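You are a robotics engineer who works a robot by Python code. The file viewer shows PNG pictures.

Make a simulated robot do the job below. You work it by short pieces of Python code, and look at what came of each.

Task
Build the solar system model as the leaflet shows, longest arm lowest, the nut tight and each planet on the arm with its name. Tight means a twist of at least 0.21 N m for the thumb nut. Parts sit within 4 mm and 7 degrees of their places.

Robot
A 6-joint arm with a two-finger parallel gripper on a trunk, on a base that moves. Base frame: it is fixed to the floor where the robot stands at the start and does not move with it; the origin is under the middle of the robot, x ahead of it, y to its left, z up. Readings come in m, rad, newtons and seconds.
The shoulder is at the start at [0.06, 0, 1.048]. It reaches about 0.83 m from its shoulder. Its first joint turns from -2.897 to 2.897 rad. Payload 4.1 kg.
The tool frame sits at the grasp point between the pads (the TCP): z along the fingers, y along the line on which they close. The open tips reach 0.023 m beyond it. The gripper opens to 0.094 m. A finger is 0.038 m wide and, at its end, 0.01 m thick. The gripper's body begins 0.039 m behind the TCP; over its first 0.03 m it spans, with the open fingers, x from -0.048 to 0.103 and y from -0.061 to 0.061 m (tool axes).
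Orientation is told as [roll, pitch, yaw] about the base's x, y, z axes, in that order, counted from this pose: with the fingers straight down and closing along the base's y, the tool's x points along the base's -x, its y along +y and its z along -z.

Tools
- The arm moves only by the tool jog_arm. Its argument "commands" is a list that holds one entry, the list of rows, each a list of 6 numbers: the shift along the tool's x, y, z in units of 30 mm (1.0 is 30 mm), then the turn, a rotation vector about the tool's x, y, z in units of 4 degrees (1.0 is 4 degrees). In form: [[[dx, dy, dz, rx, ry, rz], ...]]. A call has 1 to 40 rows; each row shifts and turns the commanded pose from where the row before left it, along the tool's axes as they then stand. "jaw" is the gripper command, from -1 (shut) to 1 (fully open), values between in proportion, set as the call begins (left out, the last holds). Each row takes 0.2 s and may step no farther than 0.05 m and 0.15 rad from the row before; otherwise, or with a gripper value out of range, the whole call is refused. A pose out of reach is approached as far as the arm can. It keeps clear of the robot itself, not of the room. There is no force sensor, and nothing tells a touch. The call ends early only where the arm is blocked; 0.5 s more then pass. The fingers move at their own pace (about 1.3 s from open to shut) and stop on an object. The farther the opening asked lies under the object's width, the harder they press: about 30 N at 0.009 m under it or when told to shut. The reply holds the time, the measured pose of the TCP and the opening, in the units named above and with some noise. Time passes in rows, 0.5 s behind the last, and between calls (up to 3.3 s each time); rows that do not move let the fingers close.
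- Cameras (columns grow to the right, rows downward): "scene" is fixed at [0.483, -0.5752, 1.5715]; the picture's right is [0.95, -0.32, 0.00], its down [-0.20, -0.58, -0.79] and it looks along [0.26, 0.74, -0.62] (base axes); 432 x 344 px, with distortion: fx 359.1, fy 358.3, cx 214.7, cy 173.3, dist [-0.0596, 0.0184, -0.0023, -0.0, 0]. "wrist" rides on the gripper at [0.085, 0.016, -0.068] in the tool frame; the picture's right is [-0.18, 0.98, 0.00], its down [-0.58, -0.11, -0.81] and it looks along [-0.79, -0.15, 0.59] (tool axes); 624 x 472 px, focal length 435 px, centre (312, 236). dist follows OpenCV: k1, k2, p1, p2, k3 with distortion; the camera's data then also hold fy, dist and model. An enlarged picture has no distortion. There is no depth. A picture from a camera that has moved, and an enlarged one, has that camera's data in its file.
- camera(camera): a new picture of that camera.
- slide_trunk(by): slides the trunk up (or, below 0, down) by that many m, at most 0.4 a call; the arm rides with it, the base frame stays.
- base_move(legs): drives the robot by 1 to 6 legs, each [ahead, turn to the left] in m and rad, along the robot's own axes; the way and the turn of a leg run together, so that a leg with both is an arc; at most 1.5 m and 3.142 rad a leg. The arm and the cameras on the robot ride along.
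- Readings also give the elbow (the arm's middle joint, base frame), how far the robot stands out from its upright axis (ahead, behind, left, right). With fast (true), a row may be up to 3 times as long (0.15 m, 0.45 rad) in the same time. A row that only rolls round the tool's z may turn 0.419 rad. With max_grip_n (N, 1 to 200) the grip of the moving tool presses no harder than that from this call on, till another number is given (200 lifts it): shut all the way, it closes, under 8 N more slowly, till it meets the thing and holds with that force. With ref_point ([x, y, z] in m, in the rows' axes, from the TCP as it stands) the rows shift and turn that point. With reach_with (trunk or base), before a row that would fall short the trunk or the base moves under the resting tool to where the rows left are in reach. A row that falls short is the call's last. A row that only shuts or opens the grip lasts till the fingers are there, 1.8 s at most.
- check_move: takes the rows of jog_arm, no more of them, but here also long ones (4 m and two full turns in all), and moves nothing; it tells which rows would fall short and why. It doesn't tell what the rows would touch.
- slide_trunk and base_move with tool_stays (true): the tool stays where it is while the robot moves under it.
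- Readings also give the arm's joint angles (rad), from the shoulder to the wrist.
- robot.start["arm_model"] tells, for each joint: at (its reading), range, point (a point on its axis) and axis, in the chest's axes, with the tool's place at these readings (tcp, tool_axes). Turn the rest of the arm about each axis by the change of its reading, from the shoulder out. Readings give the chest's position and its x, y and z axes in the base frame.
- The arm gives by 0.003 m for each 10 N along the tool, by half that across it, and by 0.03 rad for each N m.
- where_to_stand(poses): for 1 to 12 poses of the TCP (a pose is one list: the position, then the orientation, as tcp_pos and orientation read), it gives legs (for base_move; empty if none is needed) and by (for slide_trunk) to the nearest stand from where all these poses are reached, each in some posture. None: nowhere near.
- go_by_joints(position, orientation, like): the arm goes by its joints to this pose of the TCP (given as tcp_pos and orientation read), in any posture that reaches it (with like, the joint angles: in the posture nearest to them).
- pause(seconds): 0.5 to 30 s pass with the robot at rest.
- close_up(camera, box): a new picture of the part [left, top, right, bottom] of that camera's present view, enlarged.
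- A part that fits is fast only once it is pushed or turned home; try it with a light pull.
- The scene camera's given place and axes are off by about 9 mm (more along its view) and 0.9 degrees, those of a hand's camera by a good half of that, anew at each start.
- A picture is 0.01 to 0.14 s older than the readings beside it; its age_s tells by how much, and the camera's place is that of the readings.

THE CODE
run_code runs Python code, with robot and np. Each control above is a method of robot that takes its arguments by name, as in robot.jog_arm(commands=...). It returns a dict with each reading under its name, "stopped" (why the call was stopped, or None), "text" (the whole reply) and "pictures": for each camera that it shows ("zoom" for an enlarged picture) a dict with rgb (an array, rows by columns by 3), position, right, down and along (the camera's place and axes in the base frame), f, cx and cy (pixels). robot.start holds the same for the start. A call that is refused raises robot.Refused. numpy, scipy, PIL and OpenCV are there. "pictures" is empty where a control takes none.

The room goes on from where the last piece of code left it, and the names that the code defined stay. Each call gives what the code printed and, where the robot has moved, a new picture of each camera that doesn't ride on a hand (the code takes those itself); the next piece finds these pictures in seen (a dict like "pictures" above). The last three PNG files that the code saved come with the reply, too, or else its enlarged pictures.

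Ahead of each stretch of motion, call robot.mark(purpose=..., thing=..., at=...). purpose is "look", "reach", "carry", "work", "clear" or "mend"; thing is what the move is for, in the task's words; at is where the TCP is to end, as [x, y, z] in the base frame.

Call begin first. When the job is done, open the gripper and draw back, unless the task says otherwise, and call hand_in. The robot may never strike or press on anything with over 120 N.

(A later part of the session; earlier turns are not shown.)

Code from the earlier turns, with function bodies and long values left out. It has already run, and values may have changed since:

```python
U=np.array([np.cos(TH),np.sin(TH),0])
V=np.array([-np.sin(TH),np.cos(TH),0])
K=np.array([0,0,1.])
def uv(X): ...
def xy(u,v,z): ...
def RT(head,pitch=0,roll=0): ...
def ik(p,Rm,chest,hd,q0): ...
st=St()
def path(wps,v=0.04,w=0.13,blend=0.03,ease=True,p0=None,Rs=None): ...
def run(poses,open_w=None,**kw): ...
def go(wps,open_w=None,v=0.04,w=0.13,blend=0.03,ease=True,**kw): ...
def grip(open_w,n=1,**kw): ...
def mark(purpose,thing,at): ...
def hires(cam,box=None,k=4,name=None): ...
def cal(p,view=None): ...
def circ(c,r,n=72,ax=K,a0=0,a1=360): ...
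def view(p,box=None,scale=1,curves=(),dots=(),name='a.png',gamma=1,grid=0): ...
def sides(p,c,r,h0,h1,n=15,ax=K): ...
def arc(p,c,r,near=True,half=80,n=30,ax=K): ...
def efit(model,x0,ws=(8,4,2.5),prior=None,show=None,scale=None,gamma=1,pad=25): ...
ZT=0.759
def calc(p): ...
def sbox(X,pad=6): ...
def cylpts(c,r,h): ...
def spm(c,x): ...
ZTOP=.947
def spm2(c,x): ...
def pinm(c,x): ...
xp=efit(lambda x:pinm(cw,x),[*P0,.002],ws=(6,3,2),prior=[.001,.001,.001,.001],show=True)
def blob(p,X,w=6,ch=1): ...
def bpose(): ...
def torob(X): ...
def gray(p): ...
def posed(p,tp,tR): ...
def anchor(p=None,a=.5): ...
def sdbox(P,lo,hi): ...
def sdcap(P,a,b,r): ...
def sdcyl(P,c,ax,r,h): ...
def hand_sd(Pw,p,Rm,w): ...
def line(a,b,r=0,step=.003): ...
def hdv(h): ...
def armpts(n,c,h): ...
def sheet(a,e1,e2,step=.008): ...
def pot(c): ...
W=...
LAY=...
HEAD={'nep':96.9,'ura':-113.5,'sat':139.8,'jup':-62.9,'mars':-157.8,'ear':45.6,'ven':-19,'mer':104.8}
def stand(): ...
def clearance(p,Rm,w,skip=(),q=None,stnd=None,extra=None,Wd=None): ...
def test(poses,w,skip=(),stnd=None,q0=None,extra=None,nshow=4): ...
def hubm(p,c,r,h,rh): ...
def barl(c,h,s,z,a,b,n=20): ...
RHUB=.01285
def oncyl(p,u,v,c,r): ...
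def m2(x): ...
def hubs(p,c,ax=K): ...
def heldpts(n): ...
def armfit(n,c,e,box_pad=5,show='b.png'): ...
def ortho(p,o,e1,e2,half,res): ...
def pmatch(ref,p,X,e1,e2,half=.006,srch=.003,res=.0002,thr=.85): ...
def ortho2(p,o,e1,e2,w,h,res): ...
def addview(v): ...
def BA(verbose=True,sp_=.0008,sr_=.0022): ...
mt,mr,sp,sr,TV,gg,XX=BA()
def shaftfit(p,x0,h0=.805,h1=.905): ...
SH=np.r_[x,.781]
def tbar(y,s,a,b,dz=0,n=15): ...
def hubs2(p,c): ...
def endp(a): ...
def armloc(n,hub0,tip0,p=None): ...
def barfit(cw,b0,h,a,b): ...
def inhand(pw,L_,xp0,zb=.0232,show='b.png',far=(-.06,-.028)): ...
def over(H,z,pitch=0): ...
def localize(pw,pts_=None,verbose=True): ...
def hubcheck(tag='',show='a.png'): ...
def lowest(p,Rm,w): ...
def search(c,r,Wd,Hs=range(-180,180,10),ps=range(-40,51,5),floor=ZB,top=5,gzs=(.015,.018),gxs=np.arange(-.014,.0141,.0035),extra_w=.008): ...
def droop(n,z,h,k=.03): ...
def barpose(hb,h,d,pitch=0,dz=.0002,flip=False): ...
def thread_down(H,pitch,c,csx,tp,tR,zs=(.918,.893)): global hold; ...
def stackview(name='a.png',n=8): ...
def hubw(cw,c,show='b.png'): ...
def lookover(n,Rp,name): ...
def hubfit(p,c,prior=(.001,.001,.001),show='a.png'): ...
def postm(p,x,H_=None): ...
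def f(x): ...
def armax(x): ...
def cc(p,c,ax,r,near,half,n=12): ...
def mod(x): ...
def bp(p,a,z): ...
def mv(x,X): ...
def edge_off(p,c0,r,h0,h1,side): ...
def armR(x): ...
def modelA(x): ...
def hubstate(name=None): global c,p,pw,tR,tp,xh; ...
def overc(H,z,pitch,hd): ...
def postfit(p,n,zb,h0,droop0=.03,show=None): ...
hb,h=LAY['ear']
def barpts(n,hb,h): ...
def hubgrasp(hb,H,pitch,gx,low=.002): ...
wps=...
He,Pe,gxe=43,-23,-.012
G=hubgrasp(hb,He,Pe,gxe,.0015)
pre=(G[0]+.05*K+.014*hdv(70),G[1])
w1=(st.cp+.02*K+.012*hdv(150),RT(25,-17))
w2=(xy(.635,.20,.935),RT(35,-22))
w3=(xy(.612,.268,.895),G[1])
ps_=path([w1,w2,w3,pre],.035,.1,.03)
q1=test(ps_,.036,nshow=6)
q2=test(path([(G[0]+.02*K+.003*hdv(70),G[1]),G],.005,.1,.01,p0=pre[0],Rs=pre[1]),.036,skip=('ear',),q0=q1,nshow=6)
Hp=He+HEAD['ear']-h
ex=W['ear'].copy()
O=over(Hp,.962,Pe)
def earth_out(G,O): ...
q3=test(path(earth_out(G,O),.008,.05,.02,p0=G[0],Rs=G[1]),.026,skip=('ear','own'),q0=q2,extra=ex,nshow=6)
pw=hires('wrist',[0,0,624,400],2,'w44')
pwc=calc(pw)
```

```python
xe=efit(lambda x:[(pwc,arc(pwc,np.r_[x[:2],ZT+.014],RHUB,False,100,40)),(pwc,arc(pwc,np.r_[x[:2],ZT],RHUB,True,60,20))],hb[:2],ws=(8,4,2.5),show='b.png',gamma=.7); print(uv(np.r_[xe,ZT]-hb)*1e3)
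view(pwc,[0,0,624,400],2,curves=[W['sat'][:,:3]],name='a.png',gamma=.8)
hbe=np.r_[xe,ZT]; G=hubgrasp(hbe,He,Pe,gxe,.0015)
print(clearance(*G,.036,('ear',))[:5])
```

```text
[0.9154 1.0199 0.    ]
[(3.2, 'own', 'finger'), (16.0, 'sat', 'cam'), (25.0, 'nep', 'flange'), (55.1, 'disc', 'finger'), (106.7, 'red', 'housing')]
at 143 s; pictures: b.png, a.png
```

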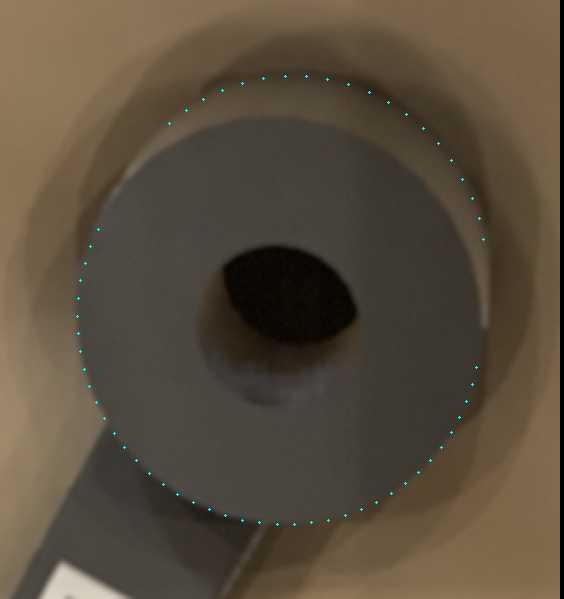

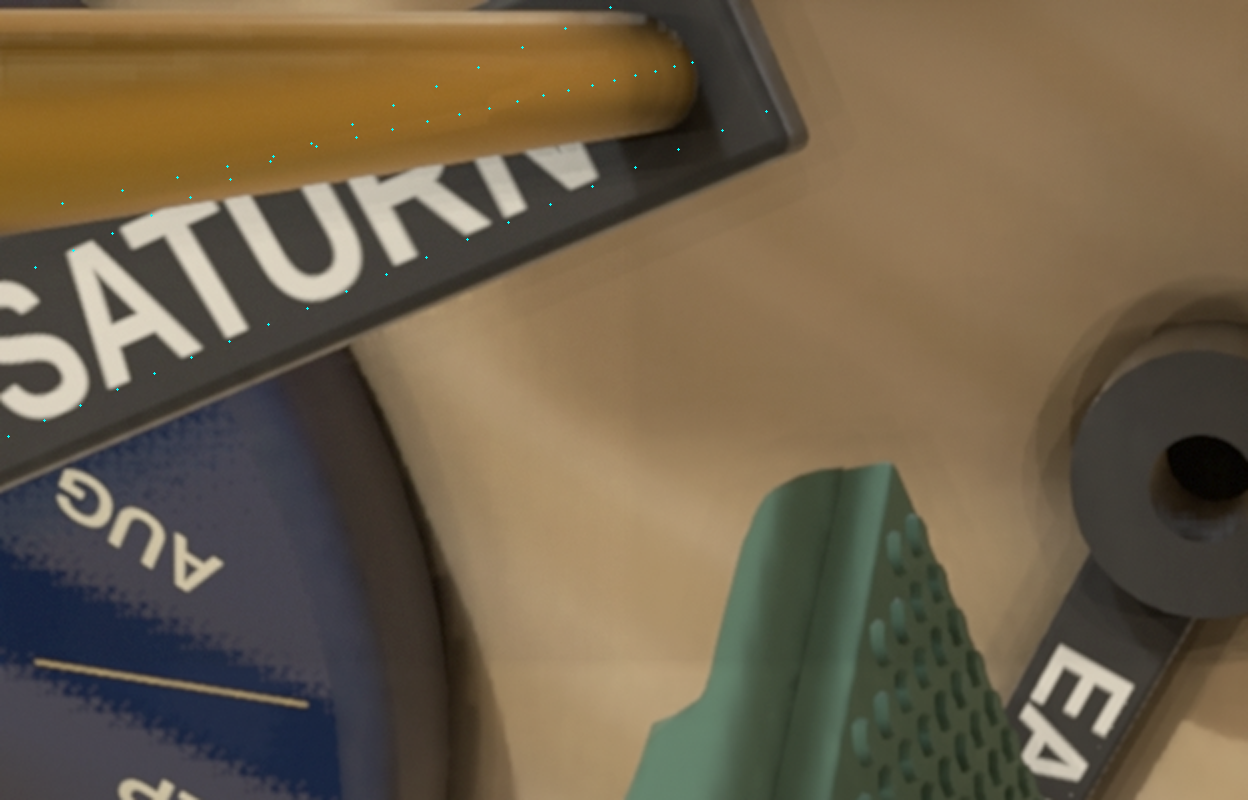

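```python
He=37
G=hubgrasp(hbe,He,Pe,gxe,.0015); W['own']=barpts('ear',hbe,h)
print(clearance(*G,.0245,('ear',))[:3])
ps_=path([(G[0]+.022*K+.004*hdv(70),RT(39,Pe)),G],.012,.1,.01)
test(ps_,.036,skip=('ear',))
mark('reach','Earth arm',G[0])
run(ps_)
pw=hires('wrist',[150,60,480,330],2,'w45'); pwc=calc(pw)
x3=efit(lambda x:[(pwc,arc(pwc,x+.014*K,RHUB,True,70,30)),(pwc,circ(x+.014*K,.00505,24)),(pwc,arc(pwc,x,RHUB,True,60,20))],hbe,ws=(8,4,2.5),show='b.png',gamma=.7); print(uv(x3-hbe)*1e3)
```

```text
[(2.2, 'own', 'finger'), (14.7, 'sat', 'housing'), (25.5, 'nep', 'flange')]
n 6 ikerr 0.0000 qend [-0.08  0.57  0.    2.33 -0.07  0.64 -0.04] min|q6| 0.64 q4 2.33..2.33 maxstep 0.04 [(5.7, 'own', 'finger', 5), (14.0, 'sat', 'finger', 1), (25.5, 'nep', 'flange', 5), (32.7, 'nut', 'plate', 0)]
 t 144.7 uv [0.5883 0.2516 0.7899] err mm [-0.8 -1.1  0.8] mrad [-4.   0.2  7.1] open 0.0357 q [-0.073  0.574  0.     2.332 -0.08   0.639 -0.044] stop None
[-1.1711 -0.6124  1.5841]
at 145 s; pictures: scene, b.png
```

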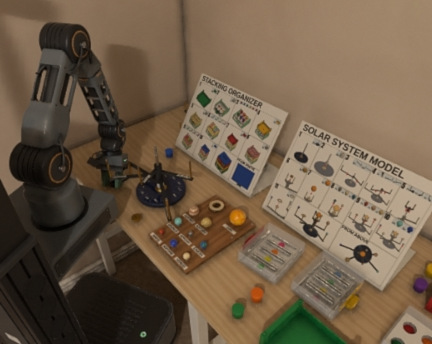

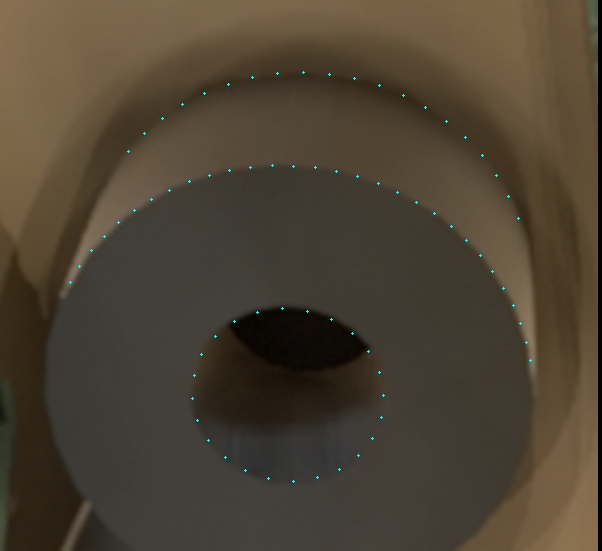

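```python
grip(0.,1,max_grip_n=200)
pw=hires('wrist',[180,100,440,330],3,'w46'); pwc=calc(pw)
def hubtop(p,c0,show='b.png',zfix=None,ax=K):
    def M(x):
        c=np.r_[x[:2],zfix] if zfix is not None else x
        return [(p,arc(p,c+.014*ax,RHUB,True,55,24,ax)),(p,arc(p,c+.014*ax,RHUB,False,45,20,ax)),(p,circ(c+.014*ax,.00505,24,ax))]
    x=efit(M,c0[:2] if zfix is not None else c0,ws=(12,6,3),show=show,gamma=.7,pad=90); return np.r_[x,zfix] if zfix is not None else x
x3=hubtop(pwc,hbe); print(uv(x3-hbe)*1e3); x2=hubtop(pwc,hbe,zfix=ZT,show=None); print(uv(x2-hbe)*1e3)
view(pwc,scale=1,gamma=.7)
```

```text
t 145.4 uv [0.5882 0.2517 0.7898] err mm [-0.9 -1.1  0.7] mrad [-4.   0.2  7.1] open 0.0245 q [-0.073  0.574  0.     2.332 -0.08   0.639 -0.044] stop None
[-1.1594 -0.2687  2.1306]
[-0.3417 -0.0553  0.    ]
at 145 s; pictures: scene, b.png, a.png
```

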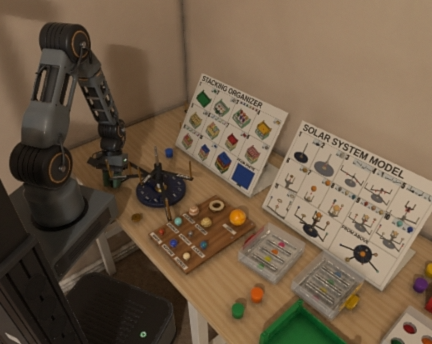

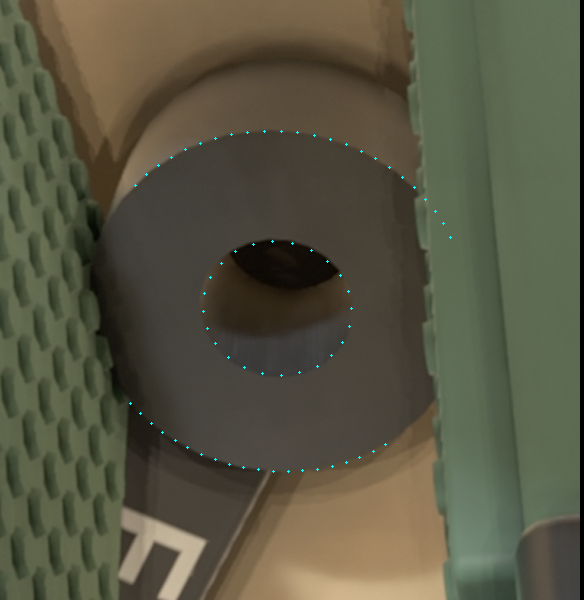

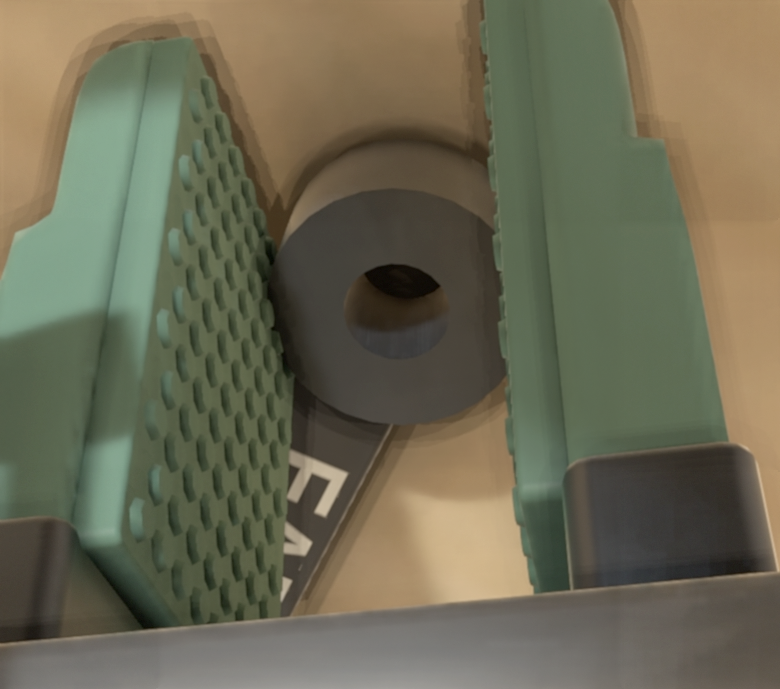

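```python
def baredge(x): e_=hdv(x[0]*1e3); s_=np.cross(K,e_); return [(pwc,line(x2+.005*K+s_*.0062+e_*.016,x2+.005*K+s_*.0062+e_*.045,0,.002)[:,:3])]
he=efit(baredge,[h*1e-3],ws=(12,6,3),show='b.png',gamma=.7,pad=60)[0]*1e3; print('heading',he)
G=(st.cp.copy(),st.cR.copy()); hold=G[1].T@(x2-G[0]); Hp=He+HEAD['ear']-he; print(hold,Hp)
W['ear']=armpts('ear',x2,he); ex=heldpts('ear'); W.pop('own')
O=over(Hp,.957,Pe)
wps=[(G[0]+.025*K-.003*U+.011*V,G[1]),(G[0]+.06*K-.003*U+.015*V,G[1]),(xy(.615,.258,.95),RT(He+8,Pe)),(O[0]+.016*K+.03*hdv(130),RT(Hp-8,Pe)),(O[0]+.008*K+.004*hdv(130),O[1]),O]
pa_=path(wps[:2],.012,.1,.015,ease=False); pb_=path(wps[2:],.03,.1,.02,p0=wps[1][0],Rs=wps[1][1])
test(path(wps,.006,.03,.015),.0245,skip=('ear',),extra=ex,nshow=6); test(pa_+pb_,.0245,skip=('ear',),extra=ex,nshow=6)
```

```text
heading 3.1169076426487274
[-0.0159  0.0002  0.0259] 79.48309235735127
n 61 ikerr 0.0000 qend [ 0.32  0.07  0.    2.2  -0.44  1.06 -0.99] min|q6| 0.65 q4 2.19..2.34 maxstep 0.03 [(2.6, 'nep', 'held', 6), (10.4, 'shaft', 'held', 60), (13.5, 'sat', 'finger', 8), (32.7, 'nut', 'plate', 0), (53.5, 'disc', 'held', 0), (71.1, 'mars', 'finger', 60)]
n 18 ikerr 0.0000 qend [ 0.32  0.07  0.    2.2  -0.44  1.06 -0.99] min|q6| 0.67 q4 2.20..2.34 maxstep 0.14 [(3.3, 'nep', 'held', 3), (10.4, 'shaft', 'held', 17), (13.3, 'sat', 'finger', 4), (32.7, 'nut', 'plate', 0), (56.3, 'disc', 'held', 0), (71.1, 'mars', 'finger', 17)]
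at 145 s; pictures: b.png
```

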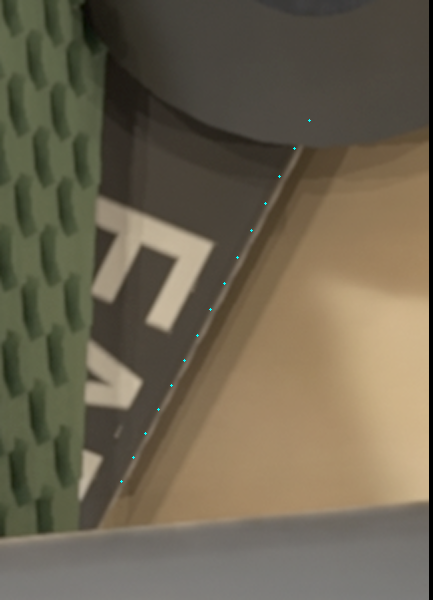

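```python
wps[0]=(G[0]+.025*K-.006*U+.011*V,G[1]); wps[1]=(G[0]+.06*K-.006*U+.015*V,G[1])
pa_=path(wps[:2],.014,.1,.015,ease=False); pb_=path(wps[2:],.03,.1,.02,p0=wps[1][0],Rs=wps[1][1])
pa_=[(G[0]+.005*K-.0012*U+.0022*V,G[1])]+pa_
test(pa_+pb_,.0245,skip=('ear',),extra=ex,nshow=3)
mark('carry','Earth arm',over(Hp,.886,Pe)[0])
run(pa_+pb_)
pw=hires('wrist',[0,0,624,330],2,'w47'); tp,tR=localize(pw); print('hub by hand',uv(tp+tR@hold-SH)*1e3)
pwp=posed(pw,tp,tR); c=tp+tR@hold
view(pwp,curves=[circ(c+.014*K,.013,36),circ(np.r_[SH[:2],ZTOP],.002,12),circ(np.r_[SH[:2],.912],.005,12)],gamma=.7,name='b.png')
p=cal(hires('scene',sbox([c+.05*K,c-.06*K],20),6)); view(p,scale=2.5,curves=[circ(c+.014*K,.013,24),circ(c,.013,24)],gamma=.7)
```

```text
n 18 ikerr 0.0000 qend [ 0.32  0.07  0.    2.2  -0.44  1.06 -0.99] min|q6| 0.65 q4 2.20..2.35 maxstep 0.14 [(5.5, 'nep', 'held', 3), (10.4, 'shaft', 'held', 17), (12.2, 'sat', 'finger', 3)]
 t 149.5 uv [0.6956 0.1151 0.9879] err mm [-0.9  1.2  0.8] mrad [2.2 1.4 0.4] open 0.0245 q [ 0.321  0.065  0.     2.197 -0.436  1.058 -0.997] stop None
localize n 16 med 0.33 vs commanded [-0.1803  1.0327 -0.4685] [ 0.3463  2.6012 -2.1986]
hub by hand [ -0.2389   1.0708 175.536 ]
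at 149 s; pictures: scene, b.png, a.png
```

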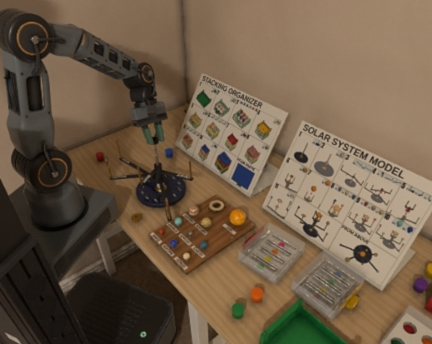

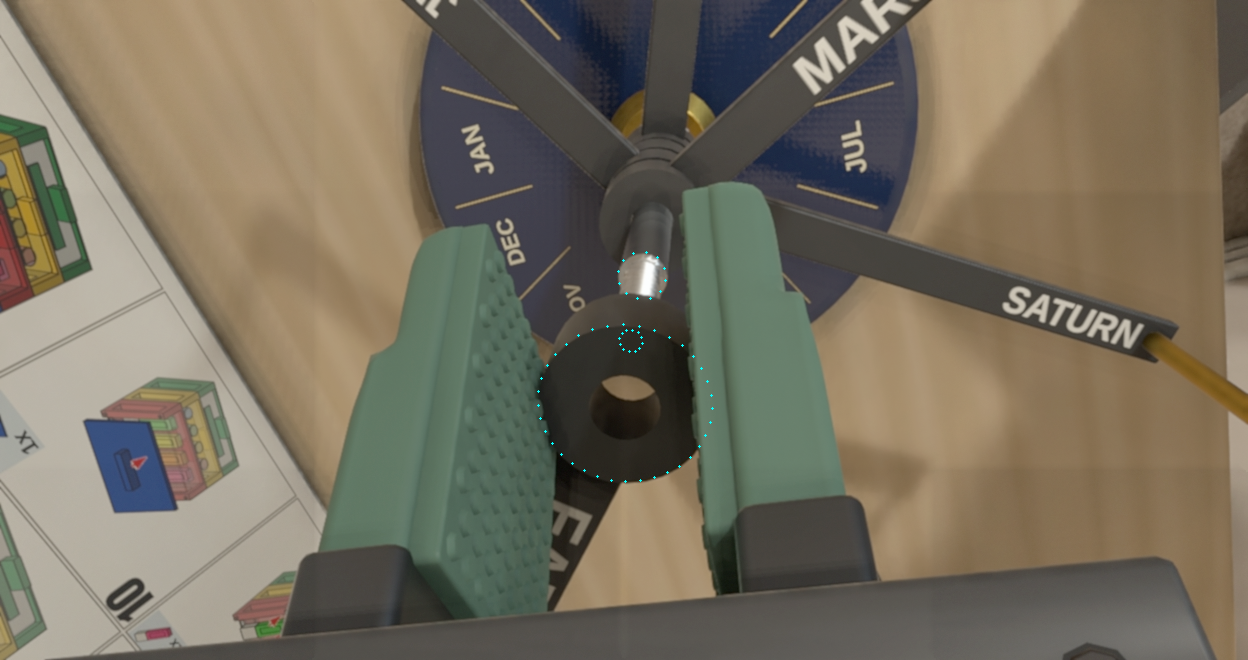

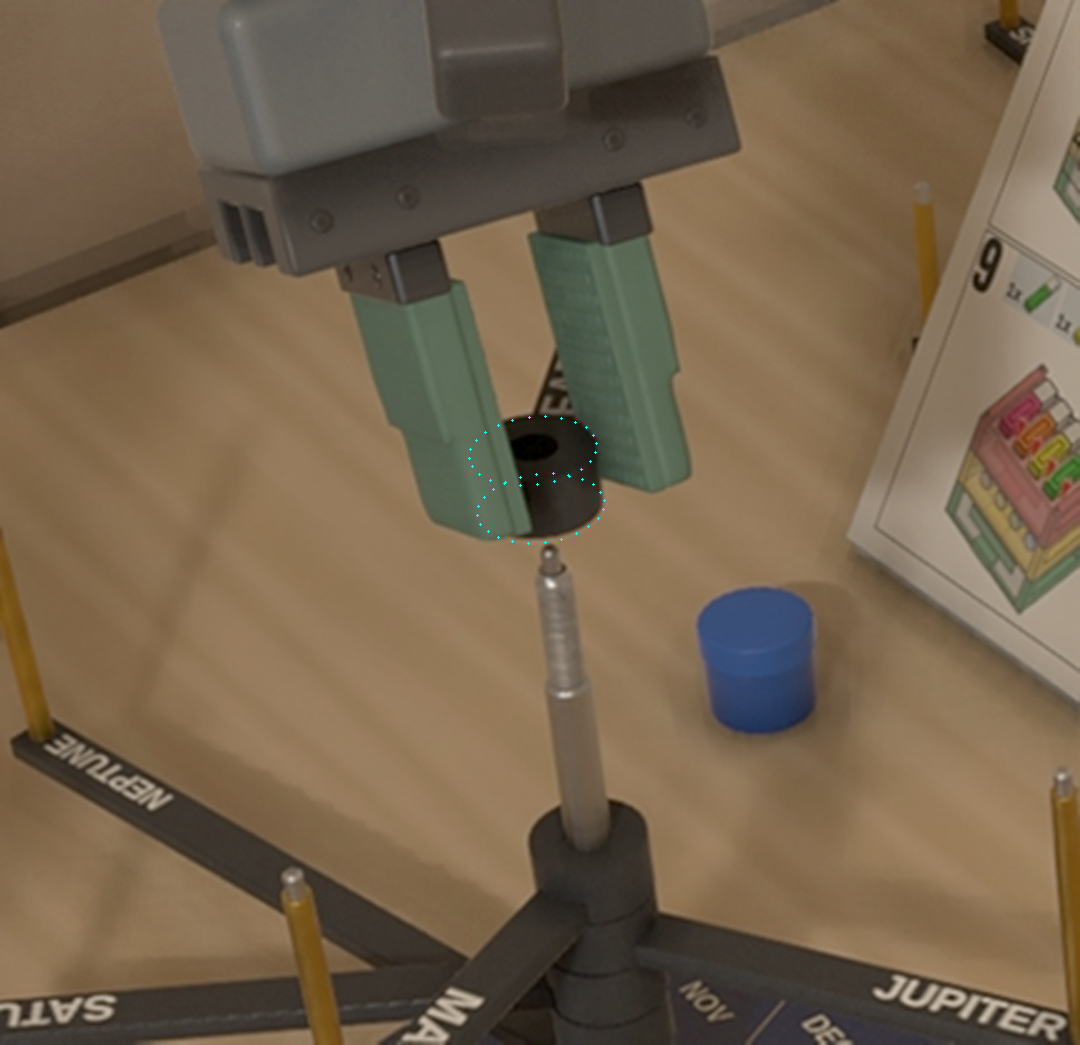

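```python
RH=.013
def hub_scene(p,c,prior=(.002,.002,.002),show=None,hole=True):
    def M(x):
        m=[(p,arc(p,x+.014*K,RH,False,80,30)[:16]),(p,arc(p,x,RH,True,75,24)[12:]),(p,sides(p,x+.014*K,RH,-.011,-.003,8)[1]),(p,arc(p,x+.014*K,RH,True,75,24)[12:])]
        if hole: m.append((p,circ(x+.014*K,.0051,24)))
        return m
    return efit(M,c,ws=(5,3,2),prior=prior,show=show,gamma=.6)
xs=hub_scene(p,c,show='a.png'); print('scene',uv(xs-SH)*1e3,'lat',(xs-SH)@hdv(-30)*1e3,'shaft',shaftfit(p,SH,.885,.905)*1e3)
xw=efit(lambda x:[(pwp,arc(pwp,x+.014*K,RH,True,55,24)),(pwp,arc(pwp,x+.014*K,RH,False,45,20)),(pwp,circ(x+.014*K,.0051,24)),(pwp,arc(pwp,x,RH,True,45,20))],c,ws=(6,3,2),prior=(.002,.002,.001),show='b.png',gamma=.6); print('wrist hub',uv(xw-SH)*1e3)
xm=efit(lambda x:[(pwp,arc(pwp,np.r_[x,.874],RH,True,60,24)[8:]),(pwp,arc(pwp,np.r_[x,.874],RH,True,120,40)[30:])]+[(pwp,s_) for s_ in sides(pwp,np.r_[x,0],.005,.88,.91,20)],SH[:2],ws=(6,3,2),show='c.png',gamma=.6); print('wrist mars hub',uv(np.r_[xm,0]-SH)*1e3)
```

```text
scene [ -0.0925   1.634  176.0057] lat -0.8971202616445352 shaft -0.13029951304048393
wrist hub [ -0.1759   1.158  175.8666]
wrist mars hub [  -0.4531   -0.2562 -781.    ]
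at 149 s; pictures: a.png, b.png, c.png
```

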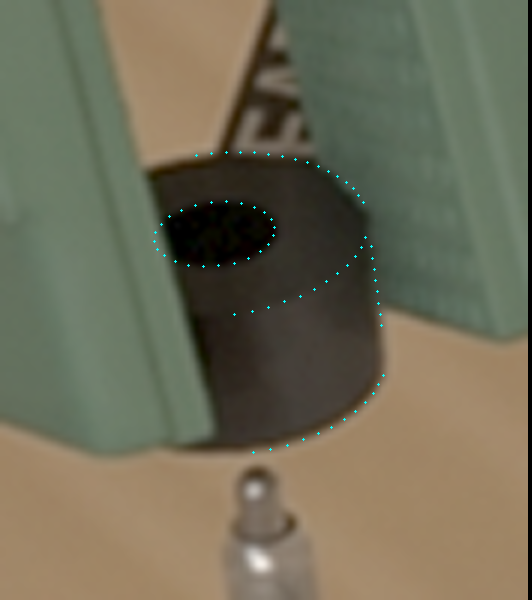

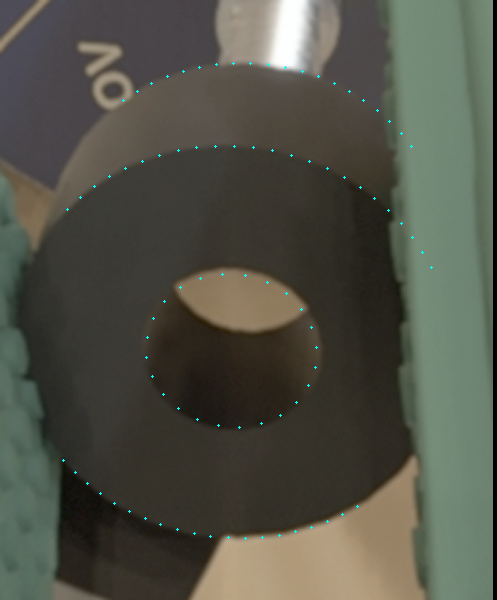

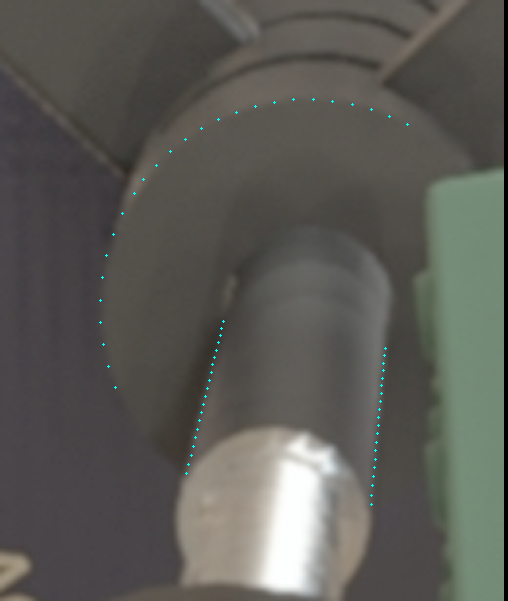

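```python
xsft=efit(lambda x:[(pwp,arc(pwp,np.r_[x,.9122],.005,True,100,30))]+[(pwp,s_) for s_ in sides(pwp,np.r_[x,0],.005,.88,.91,20)],SH[:2],ws=(6,3,2),gamma=.6); print('wrist shoulder',uv(np.r_[xsft,0]-SH)*1e3)
off=((xw-np.r_[xsft,0])+(xs-SH+.0001*hdv(-30)))/2; off[2]=0; print(uv(off)*1e3)
st.cp,st.cR=tp.copy(),tR.copy(); hold=st.cR.T@(np.r_[SH[:2],(xs[2]+xw[2])/2]+off-st.cp)
Rg=st.cR.copy()
def overR(z,d=0): return np.r_[SH[:2],z]+d-Rg@hold,Rg
go([overR(.951),overR(.9185)],v=.011,blend=.002)
def ring_check(name=None):
    global pw,p,c,pwc,xs,xw,xp
    c=st.cp+st.cR@hold
    pw=hires('wrist',[230,110,400,290],4,name); pwc=calc(pw)
    xw=efit(lambda x:[(pwc,arc(pwc,x+.014*K,RH,True,55,24)),(pwc,arc(pwc,x+.014*K,RH,False,45,20)),(pwc,arc(pwc,x,RH,True,45,20))],c,ws=(8,4,2),prior=(.002,.002,.0005),gamma=.6)
    p=cal(hires('scene',sbox([c+.04*K,c-.04*K],12),6)); xs=hub_scene(p,c,prior=(.002,.002,.001),show='a.png',hole=False)
    print('wrist hub',uv(xw-SH)*1e3,'scene',uv(xs-SH)*1e3,'lat',(xs-SH)@hdv(-30)*1e3,'shaft',shaftfit(p,SH,.885,.9)*1e3)
    view(pwc,scale=1.4,curves=[circ(xw+.014*K,.0051,24),circ(np.r_[xw[:2],ZTOP-.0005],.002,12),circ(np.r_[xw[:2],.939],.004,16)],gamma=.7,name='b.png')
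ring_check('w48')
```

```text
wrist shoulder [  -0.0883    0.332  -781.    ]
[-0.0468  1.205   0.    ]
 t 150.9 uv [0.6964 0.1138 0.9478] err mm [ 0.   0.1 -0.4] mrad [ 0.5  0.4 -2.2] open 0.0245 q [ 0.325  0.147  0.     2.238 -0.471  0.948 -0.937] stop None
wrist hub [ -0.1671  -0.1197 137.5773] scene [  0.8426   0.7713 137.6684] lat 0.3440349355888737 shaft -0.08766122311073135
at 151 s; pictures: scene, a.png, b.png
```

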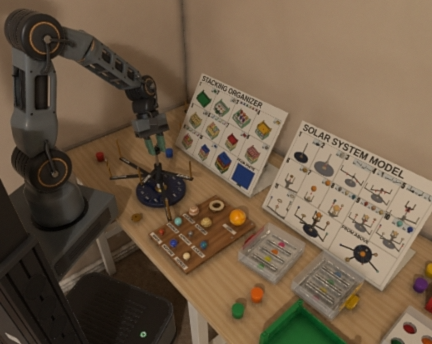

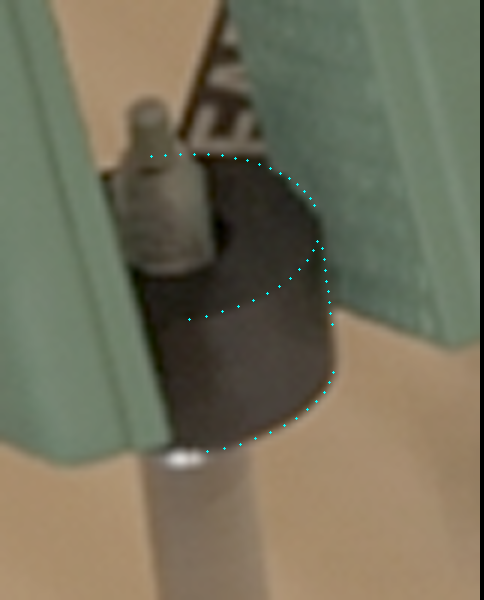

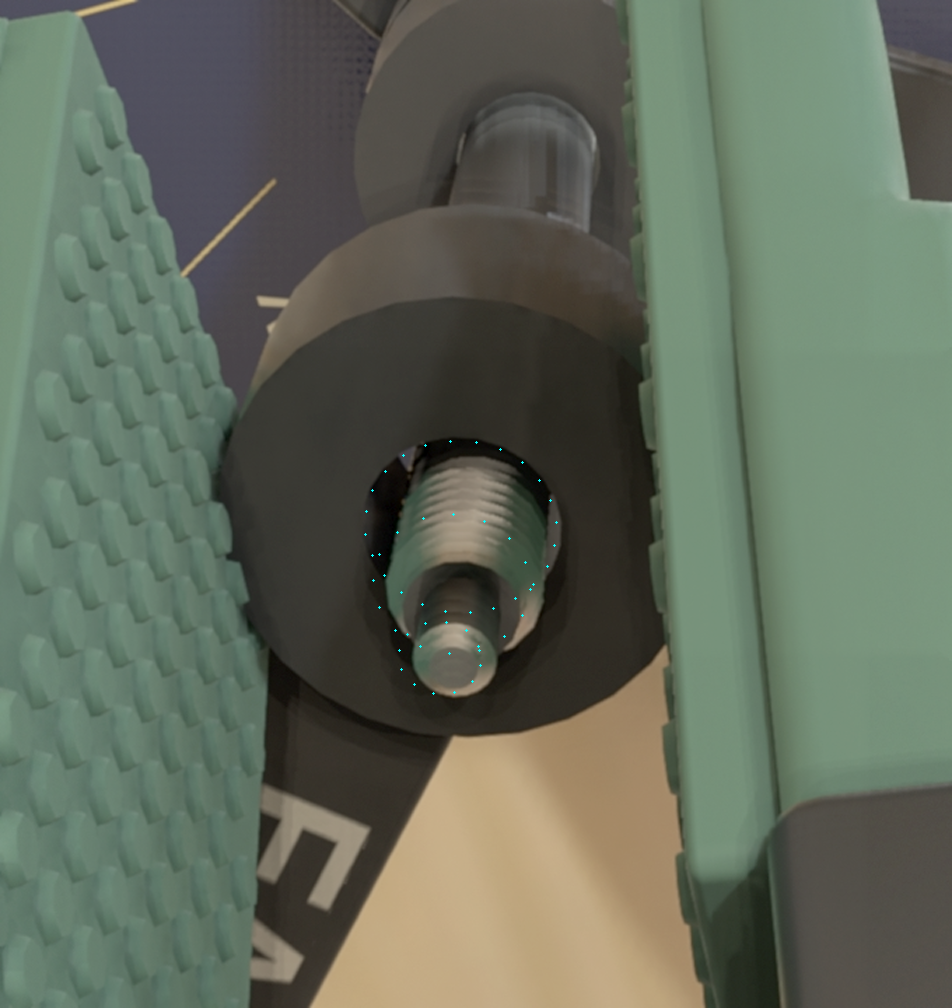

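```python
def pinrel(show='b.png'):
    def M(x):
        hw=x[:3]; hs=x[3:6]; d=x[6:9]   # d: pin top minus hub underside centre
        m=[(pwc,arc(pwc,hw+.014*K,RH,True,55,24)),(pwc,arc(pwc,hw+.014*K,RH,False,45,20)),(pwc,arc(pwc,hw,RH,True,45,20)),(pwc,arc(pwc,hw+d-.0006*K,.002,False,100,20))]
        m+=[(pwc,s_) for s_ in sides(pwc,hw+d,.002,-.0045,-.001,5)]
        m+=[(p,arc(p,hs+.014*K,RH,False,80,30)[:10]),(p,arc(p,hs,RH,True,75,24)[14:]),(p,sides(p,hs+.014*K,RH,-.011,-.003,8)[1]),(p,arc(p,hs+d-.0006*K,.002,False,70,12))]
        m+=[(p,s_) for s_ in sides(p,hs+d,.005,-.062,-.045,12)]
        return m
    d0=np.r_[SH[:2],ZTOP]-xs
    x=efit(M,np.r_[xw,xs,d0],ws=(8,4,2),prior=(.002,.002,.0005,.002,.002,.0005,.003,.003,.002),show=show,gamma=.6); print('pin - hub',uv(x[6:9])*1e3,'hub z',ZTOP-x[8]); return x[6:9]
d=pinrel()
```

```text
pin - hub [-0.5328  0.3448 27.8065] hub z 0.9191934869817238
at 151 s; pictures: b.png
```

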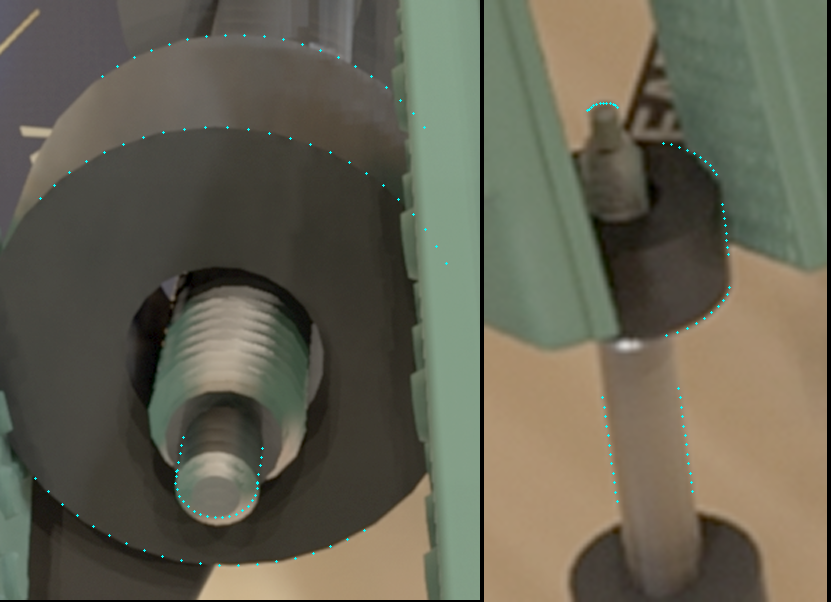

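```python
dd=-.00047*U+.00055*V
hold=st.cR.T@(np.r_[SH[:2],.919]-dd-st.cp)
go([overR(.916),overR(.909)],v=.004,blend=.001)
c=st.cp+st.cR@hold
p=cal(hires('scene',sbox([c+.04*K,c-.04*K],12),6)); xs=hub_scene(p,c+.001*K,prior=(.0004,.0004,.01),show='a.png',hole=False); print(xs[2],c[2])
if xs[2]-c[2]<.0015:
    go([overR(.8865)],v=.008,blend=0)
    c=st.cp+st.cR@hold
    p=cal(hires('scene',sbox([c+.07*K,c-.04*K],12),6)); xs=hub_scene(p,c+.001*K,prior=(.0004,.0004,.01),show=None,hole=False); print(xs[2],c[2]); view(p,scale=2.5,gamma=.7,name='b.png')
```

```text
t 152.0 uv [0.6952 0.1133 0.9379] err mm [-0.7 -0.9 -0.3] mrad [ 1.8 -1.2 -1.4] open 0.0245 q [ 0.325  0.166  0.     2.25  -0.482  0.916 -0.918] stop None
0.909688513747925 0.909
 t 153.3 uv [0.6944 0.1127 0.9152] err mm [-1.5 -1.6 -0.5] mrad [ 0.5  0.4 -2.2] open 0.0245 q [ 0.325  0.225  0.     2.264 -0.51   0.855 -0.873] stop None
0.8863913711579613 0.8865
at 153 s; pictures: scene, a.png, b.png
```

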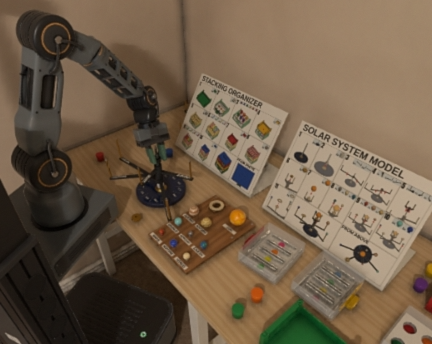

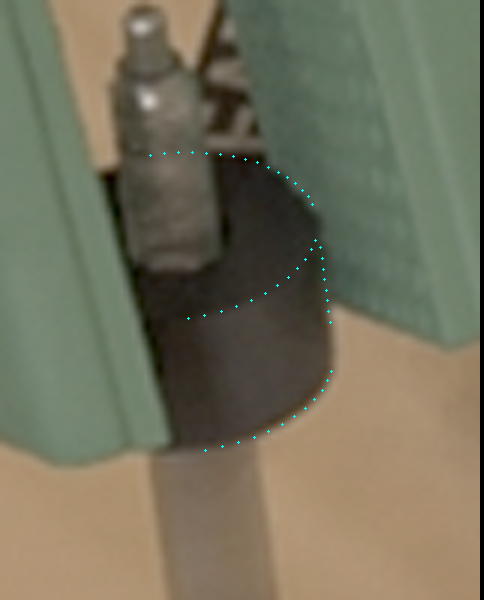

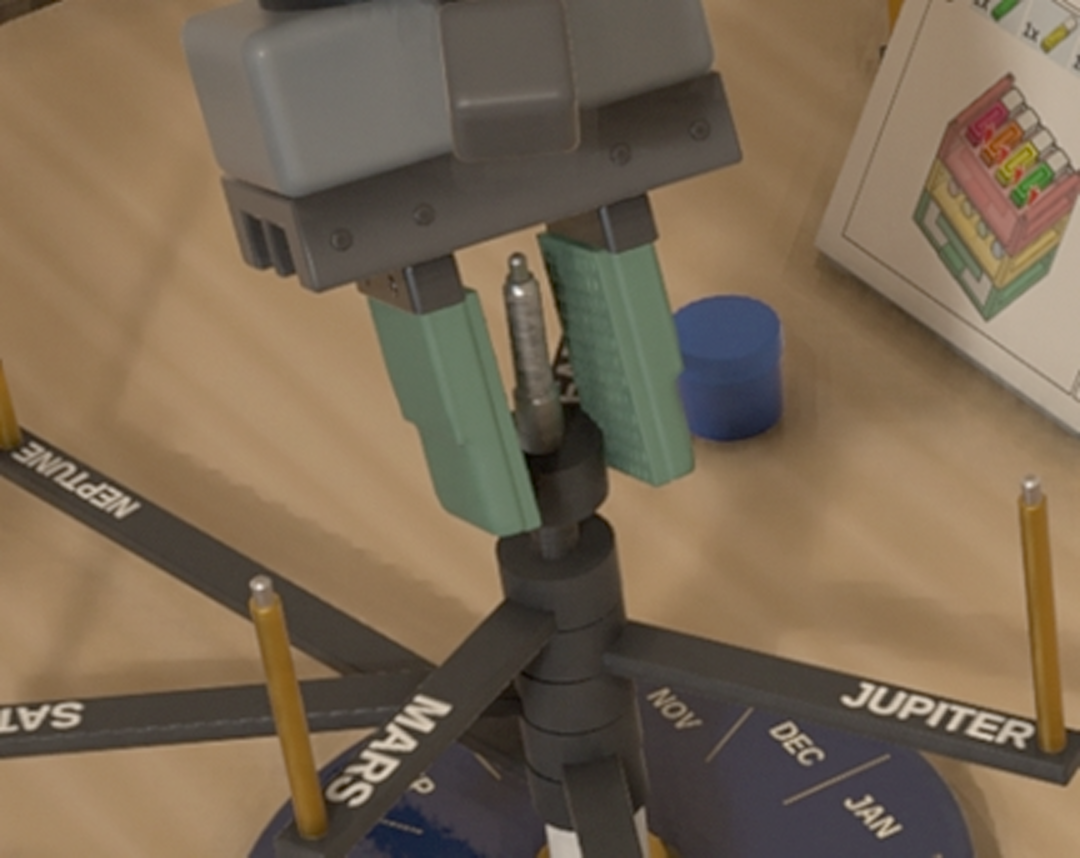

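```python
W['ear']=droop('ear',.874,HEAD['ear'],.04)
print(st.r['text'][-900:])
hbv,hv=LAY['ven']; print(uv(hbv),hv, uv(LAY['mer'][0]))
ch,hd=stand(); fw=np.array([np.cos(hd),np.sin(hd),0])
Wd={k:v for k,v in W.items() if k!='ven'}; Wd['own']=barpts('ven',hbv,hv)
for adv in(.04,.05,.06,.07):
    ch2=ch+fw*adv
    for H in(10,25,40):
        for pt_ in(30,35,38):
            G=hubgrasp(hbv,H,pt_,.012,.0015); q,er=ik(*G,ch2,hd,np.array([0,1.2,0,.8,0,.5,0]))
            if er<1e-4:
                camz=min((G[0]+G[1]@(mt+mr@[a,b,c_]))[2] for a in(-.016,.016) for b in(-.016,.016) for c_ in(-.026,.002))
                print(adv,H,pt_,np.round(q,2),'cam',round(camz-ZT,3),clearance(*G,.036,q=q,stnd=(ch2,hd),Wd=Wd)[:4])
```

```text
time: 153.3
tcp_pos: [0.5991, 0.3688, 0.9152]
orientation: [0.003, 0.4, 1.775]
opening: 0.0245
joint angles: [0.325, 0.225, 0.0, 2.264, -0.51, 0.855, -0.873]
elbow: [0.3845, 0.3196, 1.3246]
joints allow a turn about the tool's z of: [3.84, -2.094]
trunk travel left (down, up): [-0.458, 0.132]
robot x, y, heading: [0.2563, 0.2208, 0.847]
stands out: [0.429, 0.263, 0.282, 0.268]
chest position: [0.254, 0.2212, 1.0283]
chest axes: [[0.6598, 0.7515, 0.0], [-0.7515, 0.6598, 0.0], [0.0, 0.0, 1.0]]
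[1.1   0.456 0.759] 83 [1.005 0.355 0.759]
0.05 10 38 [ 0.    1.47  0.    0.49 -0.33  0.56  0.5 ] cam 0.017 [(-1.8, 'own', 'finger'), (30.2, 'nut', 'plate'), (35.2, 'sat', 'plate'), (37.9, 'mars', 'plate')]
0.05 25 35 [ 0.05  1.52  0.    0.38  0.02  0.63 -0.04] cam 0.023 [(1.1, 'own', 'finger'), (24.8, 'mer', 'cam'), (30.2, 'nut', 'plate'), (35.2, 'sat', 'plate')]
0.05 25 38 [ 0.05  1.43  0.    0.57  0.03  0.48 -0.05] cam 0.017 [(1.1, 'own', 'finger'), (24.3, 'mer', 'cam'), (30.2, 'nut', 'plate'), (35.2, 'sat', 'plate')]
0.05 40 38 [ 0.09  1.48  0.    0.46  0.37  0.59 -0.57] cam 0.017 [(4.2, 'own', 'finger'), (4.7, 'mer', 'cam'), (15.4, 'leaflet', 'drum'), (30.2, 'nut', 'plate')]
0.06 10 35 [ 0.    1.43  0.    0.55 -0.29  0.59  0.47] cam 0.023 [(-1.7, 'own', 'finger'), (25.2, 'sat', 'plate'), (30.2, 'nut', 'plate'), (34.0, 'mars', 'plate')]
0.06 10 38 [ 0.    1.38  0.    0.67 -0.38  0.48  0.56] cam 0.017 [(-1.8, 'own', 'finger'), (25.2, 'sat', 'plate'), (30.2, 'nut', 'plate'), (34.0, 'mars', 'plate')]
0.06 25 35 [ 0.05  1.4   0.    0.61  0.03  0.52 -0.05] cam 0.023 [(1.1, 'own', 'finger'), (24.8, 'mer', 'cam'), (25.2, 'sat', 'plate'), (30.2, 'nut', 'plate')]
0.06 25 38 [ 0.05  1.36  0.    0.71  0.04  0.41 -0.06] cam 0.017 [(1.1, 'own', 'finger'), (24.3, 'mer', 'cam'), (25.2, 'sat', 'plate'), (30.2, 'nut', 'plate')]
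0.06 40 35 [ 0.09  1.44  0.    0.52  0.33  0.61 -0.54] cam 0.023 [(4.0, 'own', 'finger'), (5.7, 'mer', 'cam'), (21.4, 'leaflet', 'drum'), (25.2, 'sat', 'plate')]
0.06 40 38 [ 0.09  1.39  0.    0.64  0.43  0.51 -0.64] cam 0.017 [(4.2, 'own', 'finger'), (4.7, 'mer', 'cam'), (15.4, 'leaflet', 'drum'), (25.2, 'sat', 'plate')]
0.07 10 30 [ 0.01  1.45  0.    0.48 -0.21  0.71  0.39] cam 0.033 [(-1.6, 'own', 'finger'), (15.2, 'sat', 'plate'), (26.2, 'disc', 'plate'), (30.2, 'nut', 'plate')]
0.07 10 35 [ 0.01  1.35  0.    0.7  -0.32  0.52  0.51] cam 0.023 [(-1.7, 'own', 'finger'), (15.2, 'sat', 'plate'), (26.2, 'disc', 'plate'), (30.2, 'nut', 'plate')]
0.07 10 38 [ 0.    1.32  0.    0.79 -0.43  0.42  0.62] cam 0.017 [(-1.8, 'own', 'finger'), (15.2, 'sat', 'plate'), (26.2, 'disc', 'plate'), (30.2, 'nut', 'plate')]
0.07 25 30 [ 0.05  1.42  0.    0.54  0.02  0.65 -0.04] cam 0.033 [(0.9, 'own', 'finger'), (15.2, 'sat', 'plate'), (26.2, 'disc', 'plate'), (27.1, 'mer', 'cam')]
0.07 25 35 [ 0.05  1.33  0.    0.74  0.04  0.46 -0.05] cam 0.023 [(1.1, 'own', 'finger'), (15.2, 'sat', 'plate'), (24.8, 'mer', 'cam'), (26.2, 'disc', 'plate')]
0.07 25 38 [ 0.05  1.3   0.    0.83  0.05  0.35 -0.07] cam 0.017 [(1.1, 'own', 'finger'), (15.2, 'sat', 'plate'), (24.3, 'mer', 'cam'), (26.2, 'disc', 'plate')]
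0.07 40 30 [ 0.08  1.47  0.    0.46  0.24  0.73 -0.46] cam 0.033 [(3.6, 'own', 'finger'), (7.4, 'mer', 'cam'), (15.2, 'sat', 'plate'), (26.2, 'disc', 'plate')]
0.07 40 35 [ 0.09  1.36  0.    0.68  0.37  0.54 -0.59] cam 0.023 [(4.0, 'own', 'finger'), (5.7, 'mer', 'cam'), (15.2, 'sat', 'plate'), (21.5, 'leaflet', 'drum')]
0.07 40 38 [ 0.09  1.33  0.    0.77  0.48  0.45 -0.71] cam 0.017 [(4.2, 'own', 'finger'), (4.7, 'mer', 'cam'), (15.2, 'sat', 'plate'), (15.3, 'leaflet', 'drum')]
at 153 s; pictures: none, as the robot has not moved
```

```python
Hv,Pv,gxv,adv=28,35,.011,.06
Gv=hubgrasp(hbv,Hv,Pv,gxv,.0018); holdv=Gv[1].T@(hbv-Gv[0]); print(holdv)
prev=(Gv[0]+.055*K-.02*hdv(Hv),Gv[1]); pre0=(prev[0]-fw*adv,Gv[1])
dn=overR(.8825)
wps=[(dn[0]+.03*K,Rg),(dn[0]+.085*K+.004*hdv(80),RT(Hp-3,Pe+3)),(xy(.78,.25,1.01),RT(55,0)),(xy(.88,.37,.94),RT(36,22)),pre0]
ps_=path(wps,.04,.12,.04,p0=dn[0],Rs=Rg)
q1=test(path(wps,.01,.04,.04,p0=dn[0],Rs=Rg),.036,nshow=6)
S2=(ch+fw*adv,hd)
test([prev],.036,stnd=S2,q0=q1,nshow=5)
q2=test(path([Gv],.01,.1,0,p0=prev[0],Rs=prev[1]),.036,skip=('ven',),stnd=S2,q0=q1,nshow=5)
Hpv=Hv+HEAD['ven']-hv; Rm=RT(Hpv,Pv)
for z in(.957,.89):
    for a in(0,.02,.04):
        print(z,a,end=' '); test([(np.r_[SH[:2],z]-Rm@holdv,Rm)],.026,skip=('ven',),stnd=(ch+fw*a,hd),q0=np.array([.8,.1,0,2.3,.5,.5,1.5]),nshow=4)
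```

```text
[ 0.018  -0.      0.0259]
n 62 ikerr 0.0000 qend [ 0.06  1.16  0.    0.91  0.12  0.47 -0.18] min|q6| 0.45 q4 0.91..2.26 maxstep 0.06 [(4.8, 'ear', 'finger', 0), (8.8, 'shaft', 'housing', 0), (15.8, 'mars', 'finger', 0), (30.0, 'leaflet', 'housing', 57), (31.0, 'jup', 'finger', 0), (32.6, 'nut', 'plate', 0)]
n 1 ikerr 0.0000 qend [ 0.06  1.16  0.    0.91  0.12  0.47 -0.18] min|q6| 0.47 q4 0.91..0.91 maxstep 0.00 [(25.2, 'sat', 'plate', 0), (29.0, 'mer', 'cam', 0), (30.2, 'nut', 'plate', 0), (30.7, 'ven', 'finger', 0), (34.0, 'mars', 'plate', 0)]
n 8 ikerr 0.0000 qend [ 0.05  1.4   0.    0.61  0.1   0.52 -0.16] min|q6| 0.47 q4 0.61..0.89 maxstep 0.05 [(17.5, 'mer', 'cam', 5), (25.2, 'sat', 'plate', 0), (30.2, 'nut', 'plate', 0), (34.0, 'mars', 'plate', 0), (34.1, 'disc', 'plate', 0)]
0.957 0 n 1 ikerr 0.0000 qend [ 0.19  0.01  0.    2.33 -0.77  0.96  2.07] min|q6| 0.96 q4 2.33..2.33 maxstep 0.00 [(16.0, 'shaft', 'finger', 0), (32.6, 'nut', 'plate', 0), (50.9, 'ear', 'finger', 0), (72.2, 'mars', 'finger', 0)]
0.957 0.02 n 1 ikerr 0.0000 qend [ 0.2  -0.05  0.    2.39 -0.78  0.95  2.06] min|q6| 0.95 q4 2.39..2.39 maxstep 0.00 [(16.0, 'shaft', 'finger', 0), (30.2, 'nut', 'plate', 0), (50.9, 'ear', 'finger', 0), (58.5, 'mars', 'plate', 0)]
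0.957 0.04 n 1 ikerr 0.0000 qend [ 0.21 -0.11  0.    2.45 -0.79  0.94  2.06] min|q6| 0.94 q4 2.45..2.45 maxstep 0.00 [(16.0, 'shaft', 'finger', 0), (30.2, 'nut', 'plate', 0), (43.6, 'mars', 'plate', 0), (45.2, 'sat', 'plate', 0)]
0.89 0 n 1 ikerr 0.0000 qend [ 0.19  0.18  0.    2.38 -0.91  0.81  2.29] min|q6| 0.81 q4 2.38..2.38 maxstep 0.00 [(4.6, 'ear', 'finger', 0), (7.4, 'shaft', 'finger', 0), (18.4, 'mars', 'finger', 0), (32.6, 'nut', 'plate', 0)]
0.89 0.02 n 1 ikerr 0.0000 qend [ 0.2   0.14  0.    2.45 -0.93  0.79  2.3 ] min|q6| 0.79 q4 2.45..2.45 maxstep 0.00 [(4.6, 'ear', 'finger', 0), (7.4, 'shaft', 'finger', 0), (18.4, 'mars', 'finger', 0), (30.2, 'nut', 'plate', 0)]
0.89 0.04 n 1 ikerr 0.0000 qend [ 0.21  0.09  0.    2.51 -0.96  0.78  2.32] min|q6| 0.78 q4 2.51..2.51 maxstep 0.00 [(4.6, 'ear', 'finger', 0), (7.4, 'shaft', 'finger', 0), (18.4, 'mars', 'finger', 0), (30.2, 'nut', 'plate', 0)]
at 153 s; pictures: none, as the robot has not moved
```

```python
go([dn],v=.004,blend=0,ease=False)
mark('clear','Earth arm',dn[0]+.085*K)
grip(.036,1)
p=cal(hires('scene',sbox([np.r_[SH[:2],.84],np.r_[SH[:2],.96]],25),6)); view(p,scale=2.5,gamma=.6,curves=[arc(p,np.r_[SH[:2],z],RH,True,60,6) for z in(.874,.888)])
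```

```text
t 154.1 uv [0.6953 0.1138 0.9105] err mm [-0.6 -0.4 -1.2] mrad [0.3 1.3 1.4] open 0.0245 q [ 0.323  0.236  0.     2.265 -0.515  0.845 -0.866] stop None
 t 154.9 uv [0.6953 0.1139 0.9104] err mm [-0.6 -0.3 -1.3] mrad [0.3 1.3 1.4] open 0.0363 q [ 0.323  0.237  0.     2.265 -0.515  0.845 -0.866] stop None
at 155 s; pictures: scene, a.png
```

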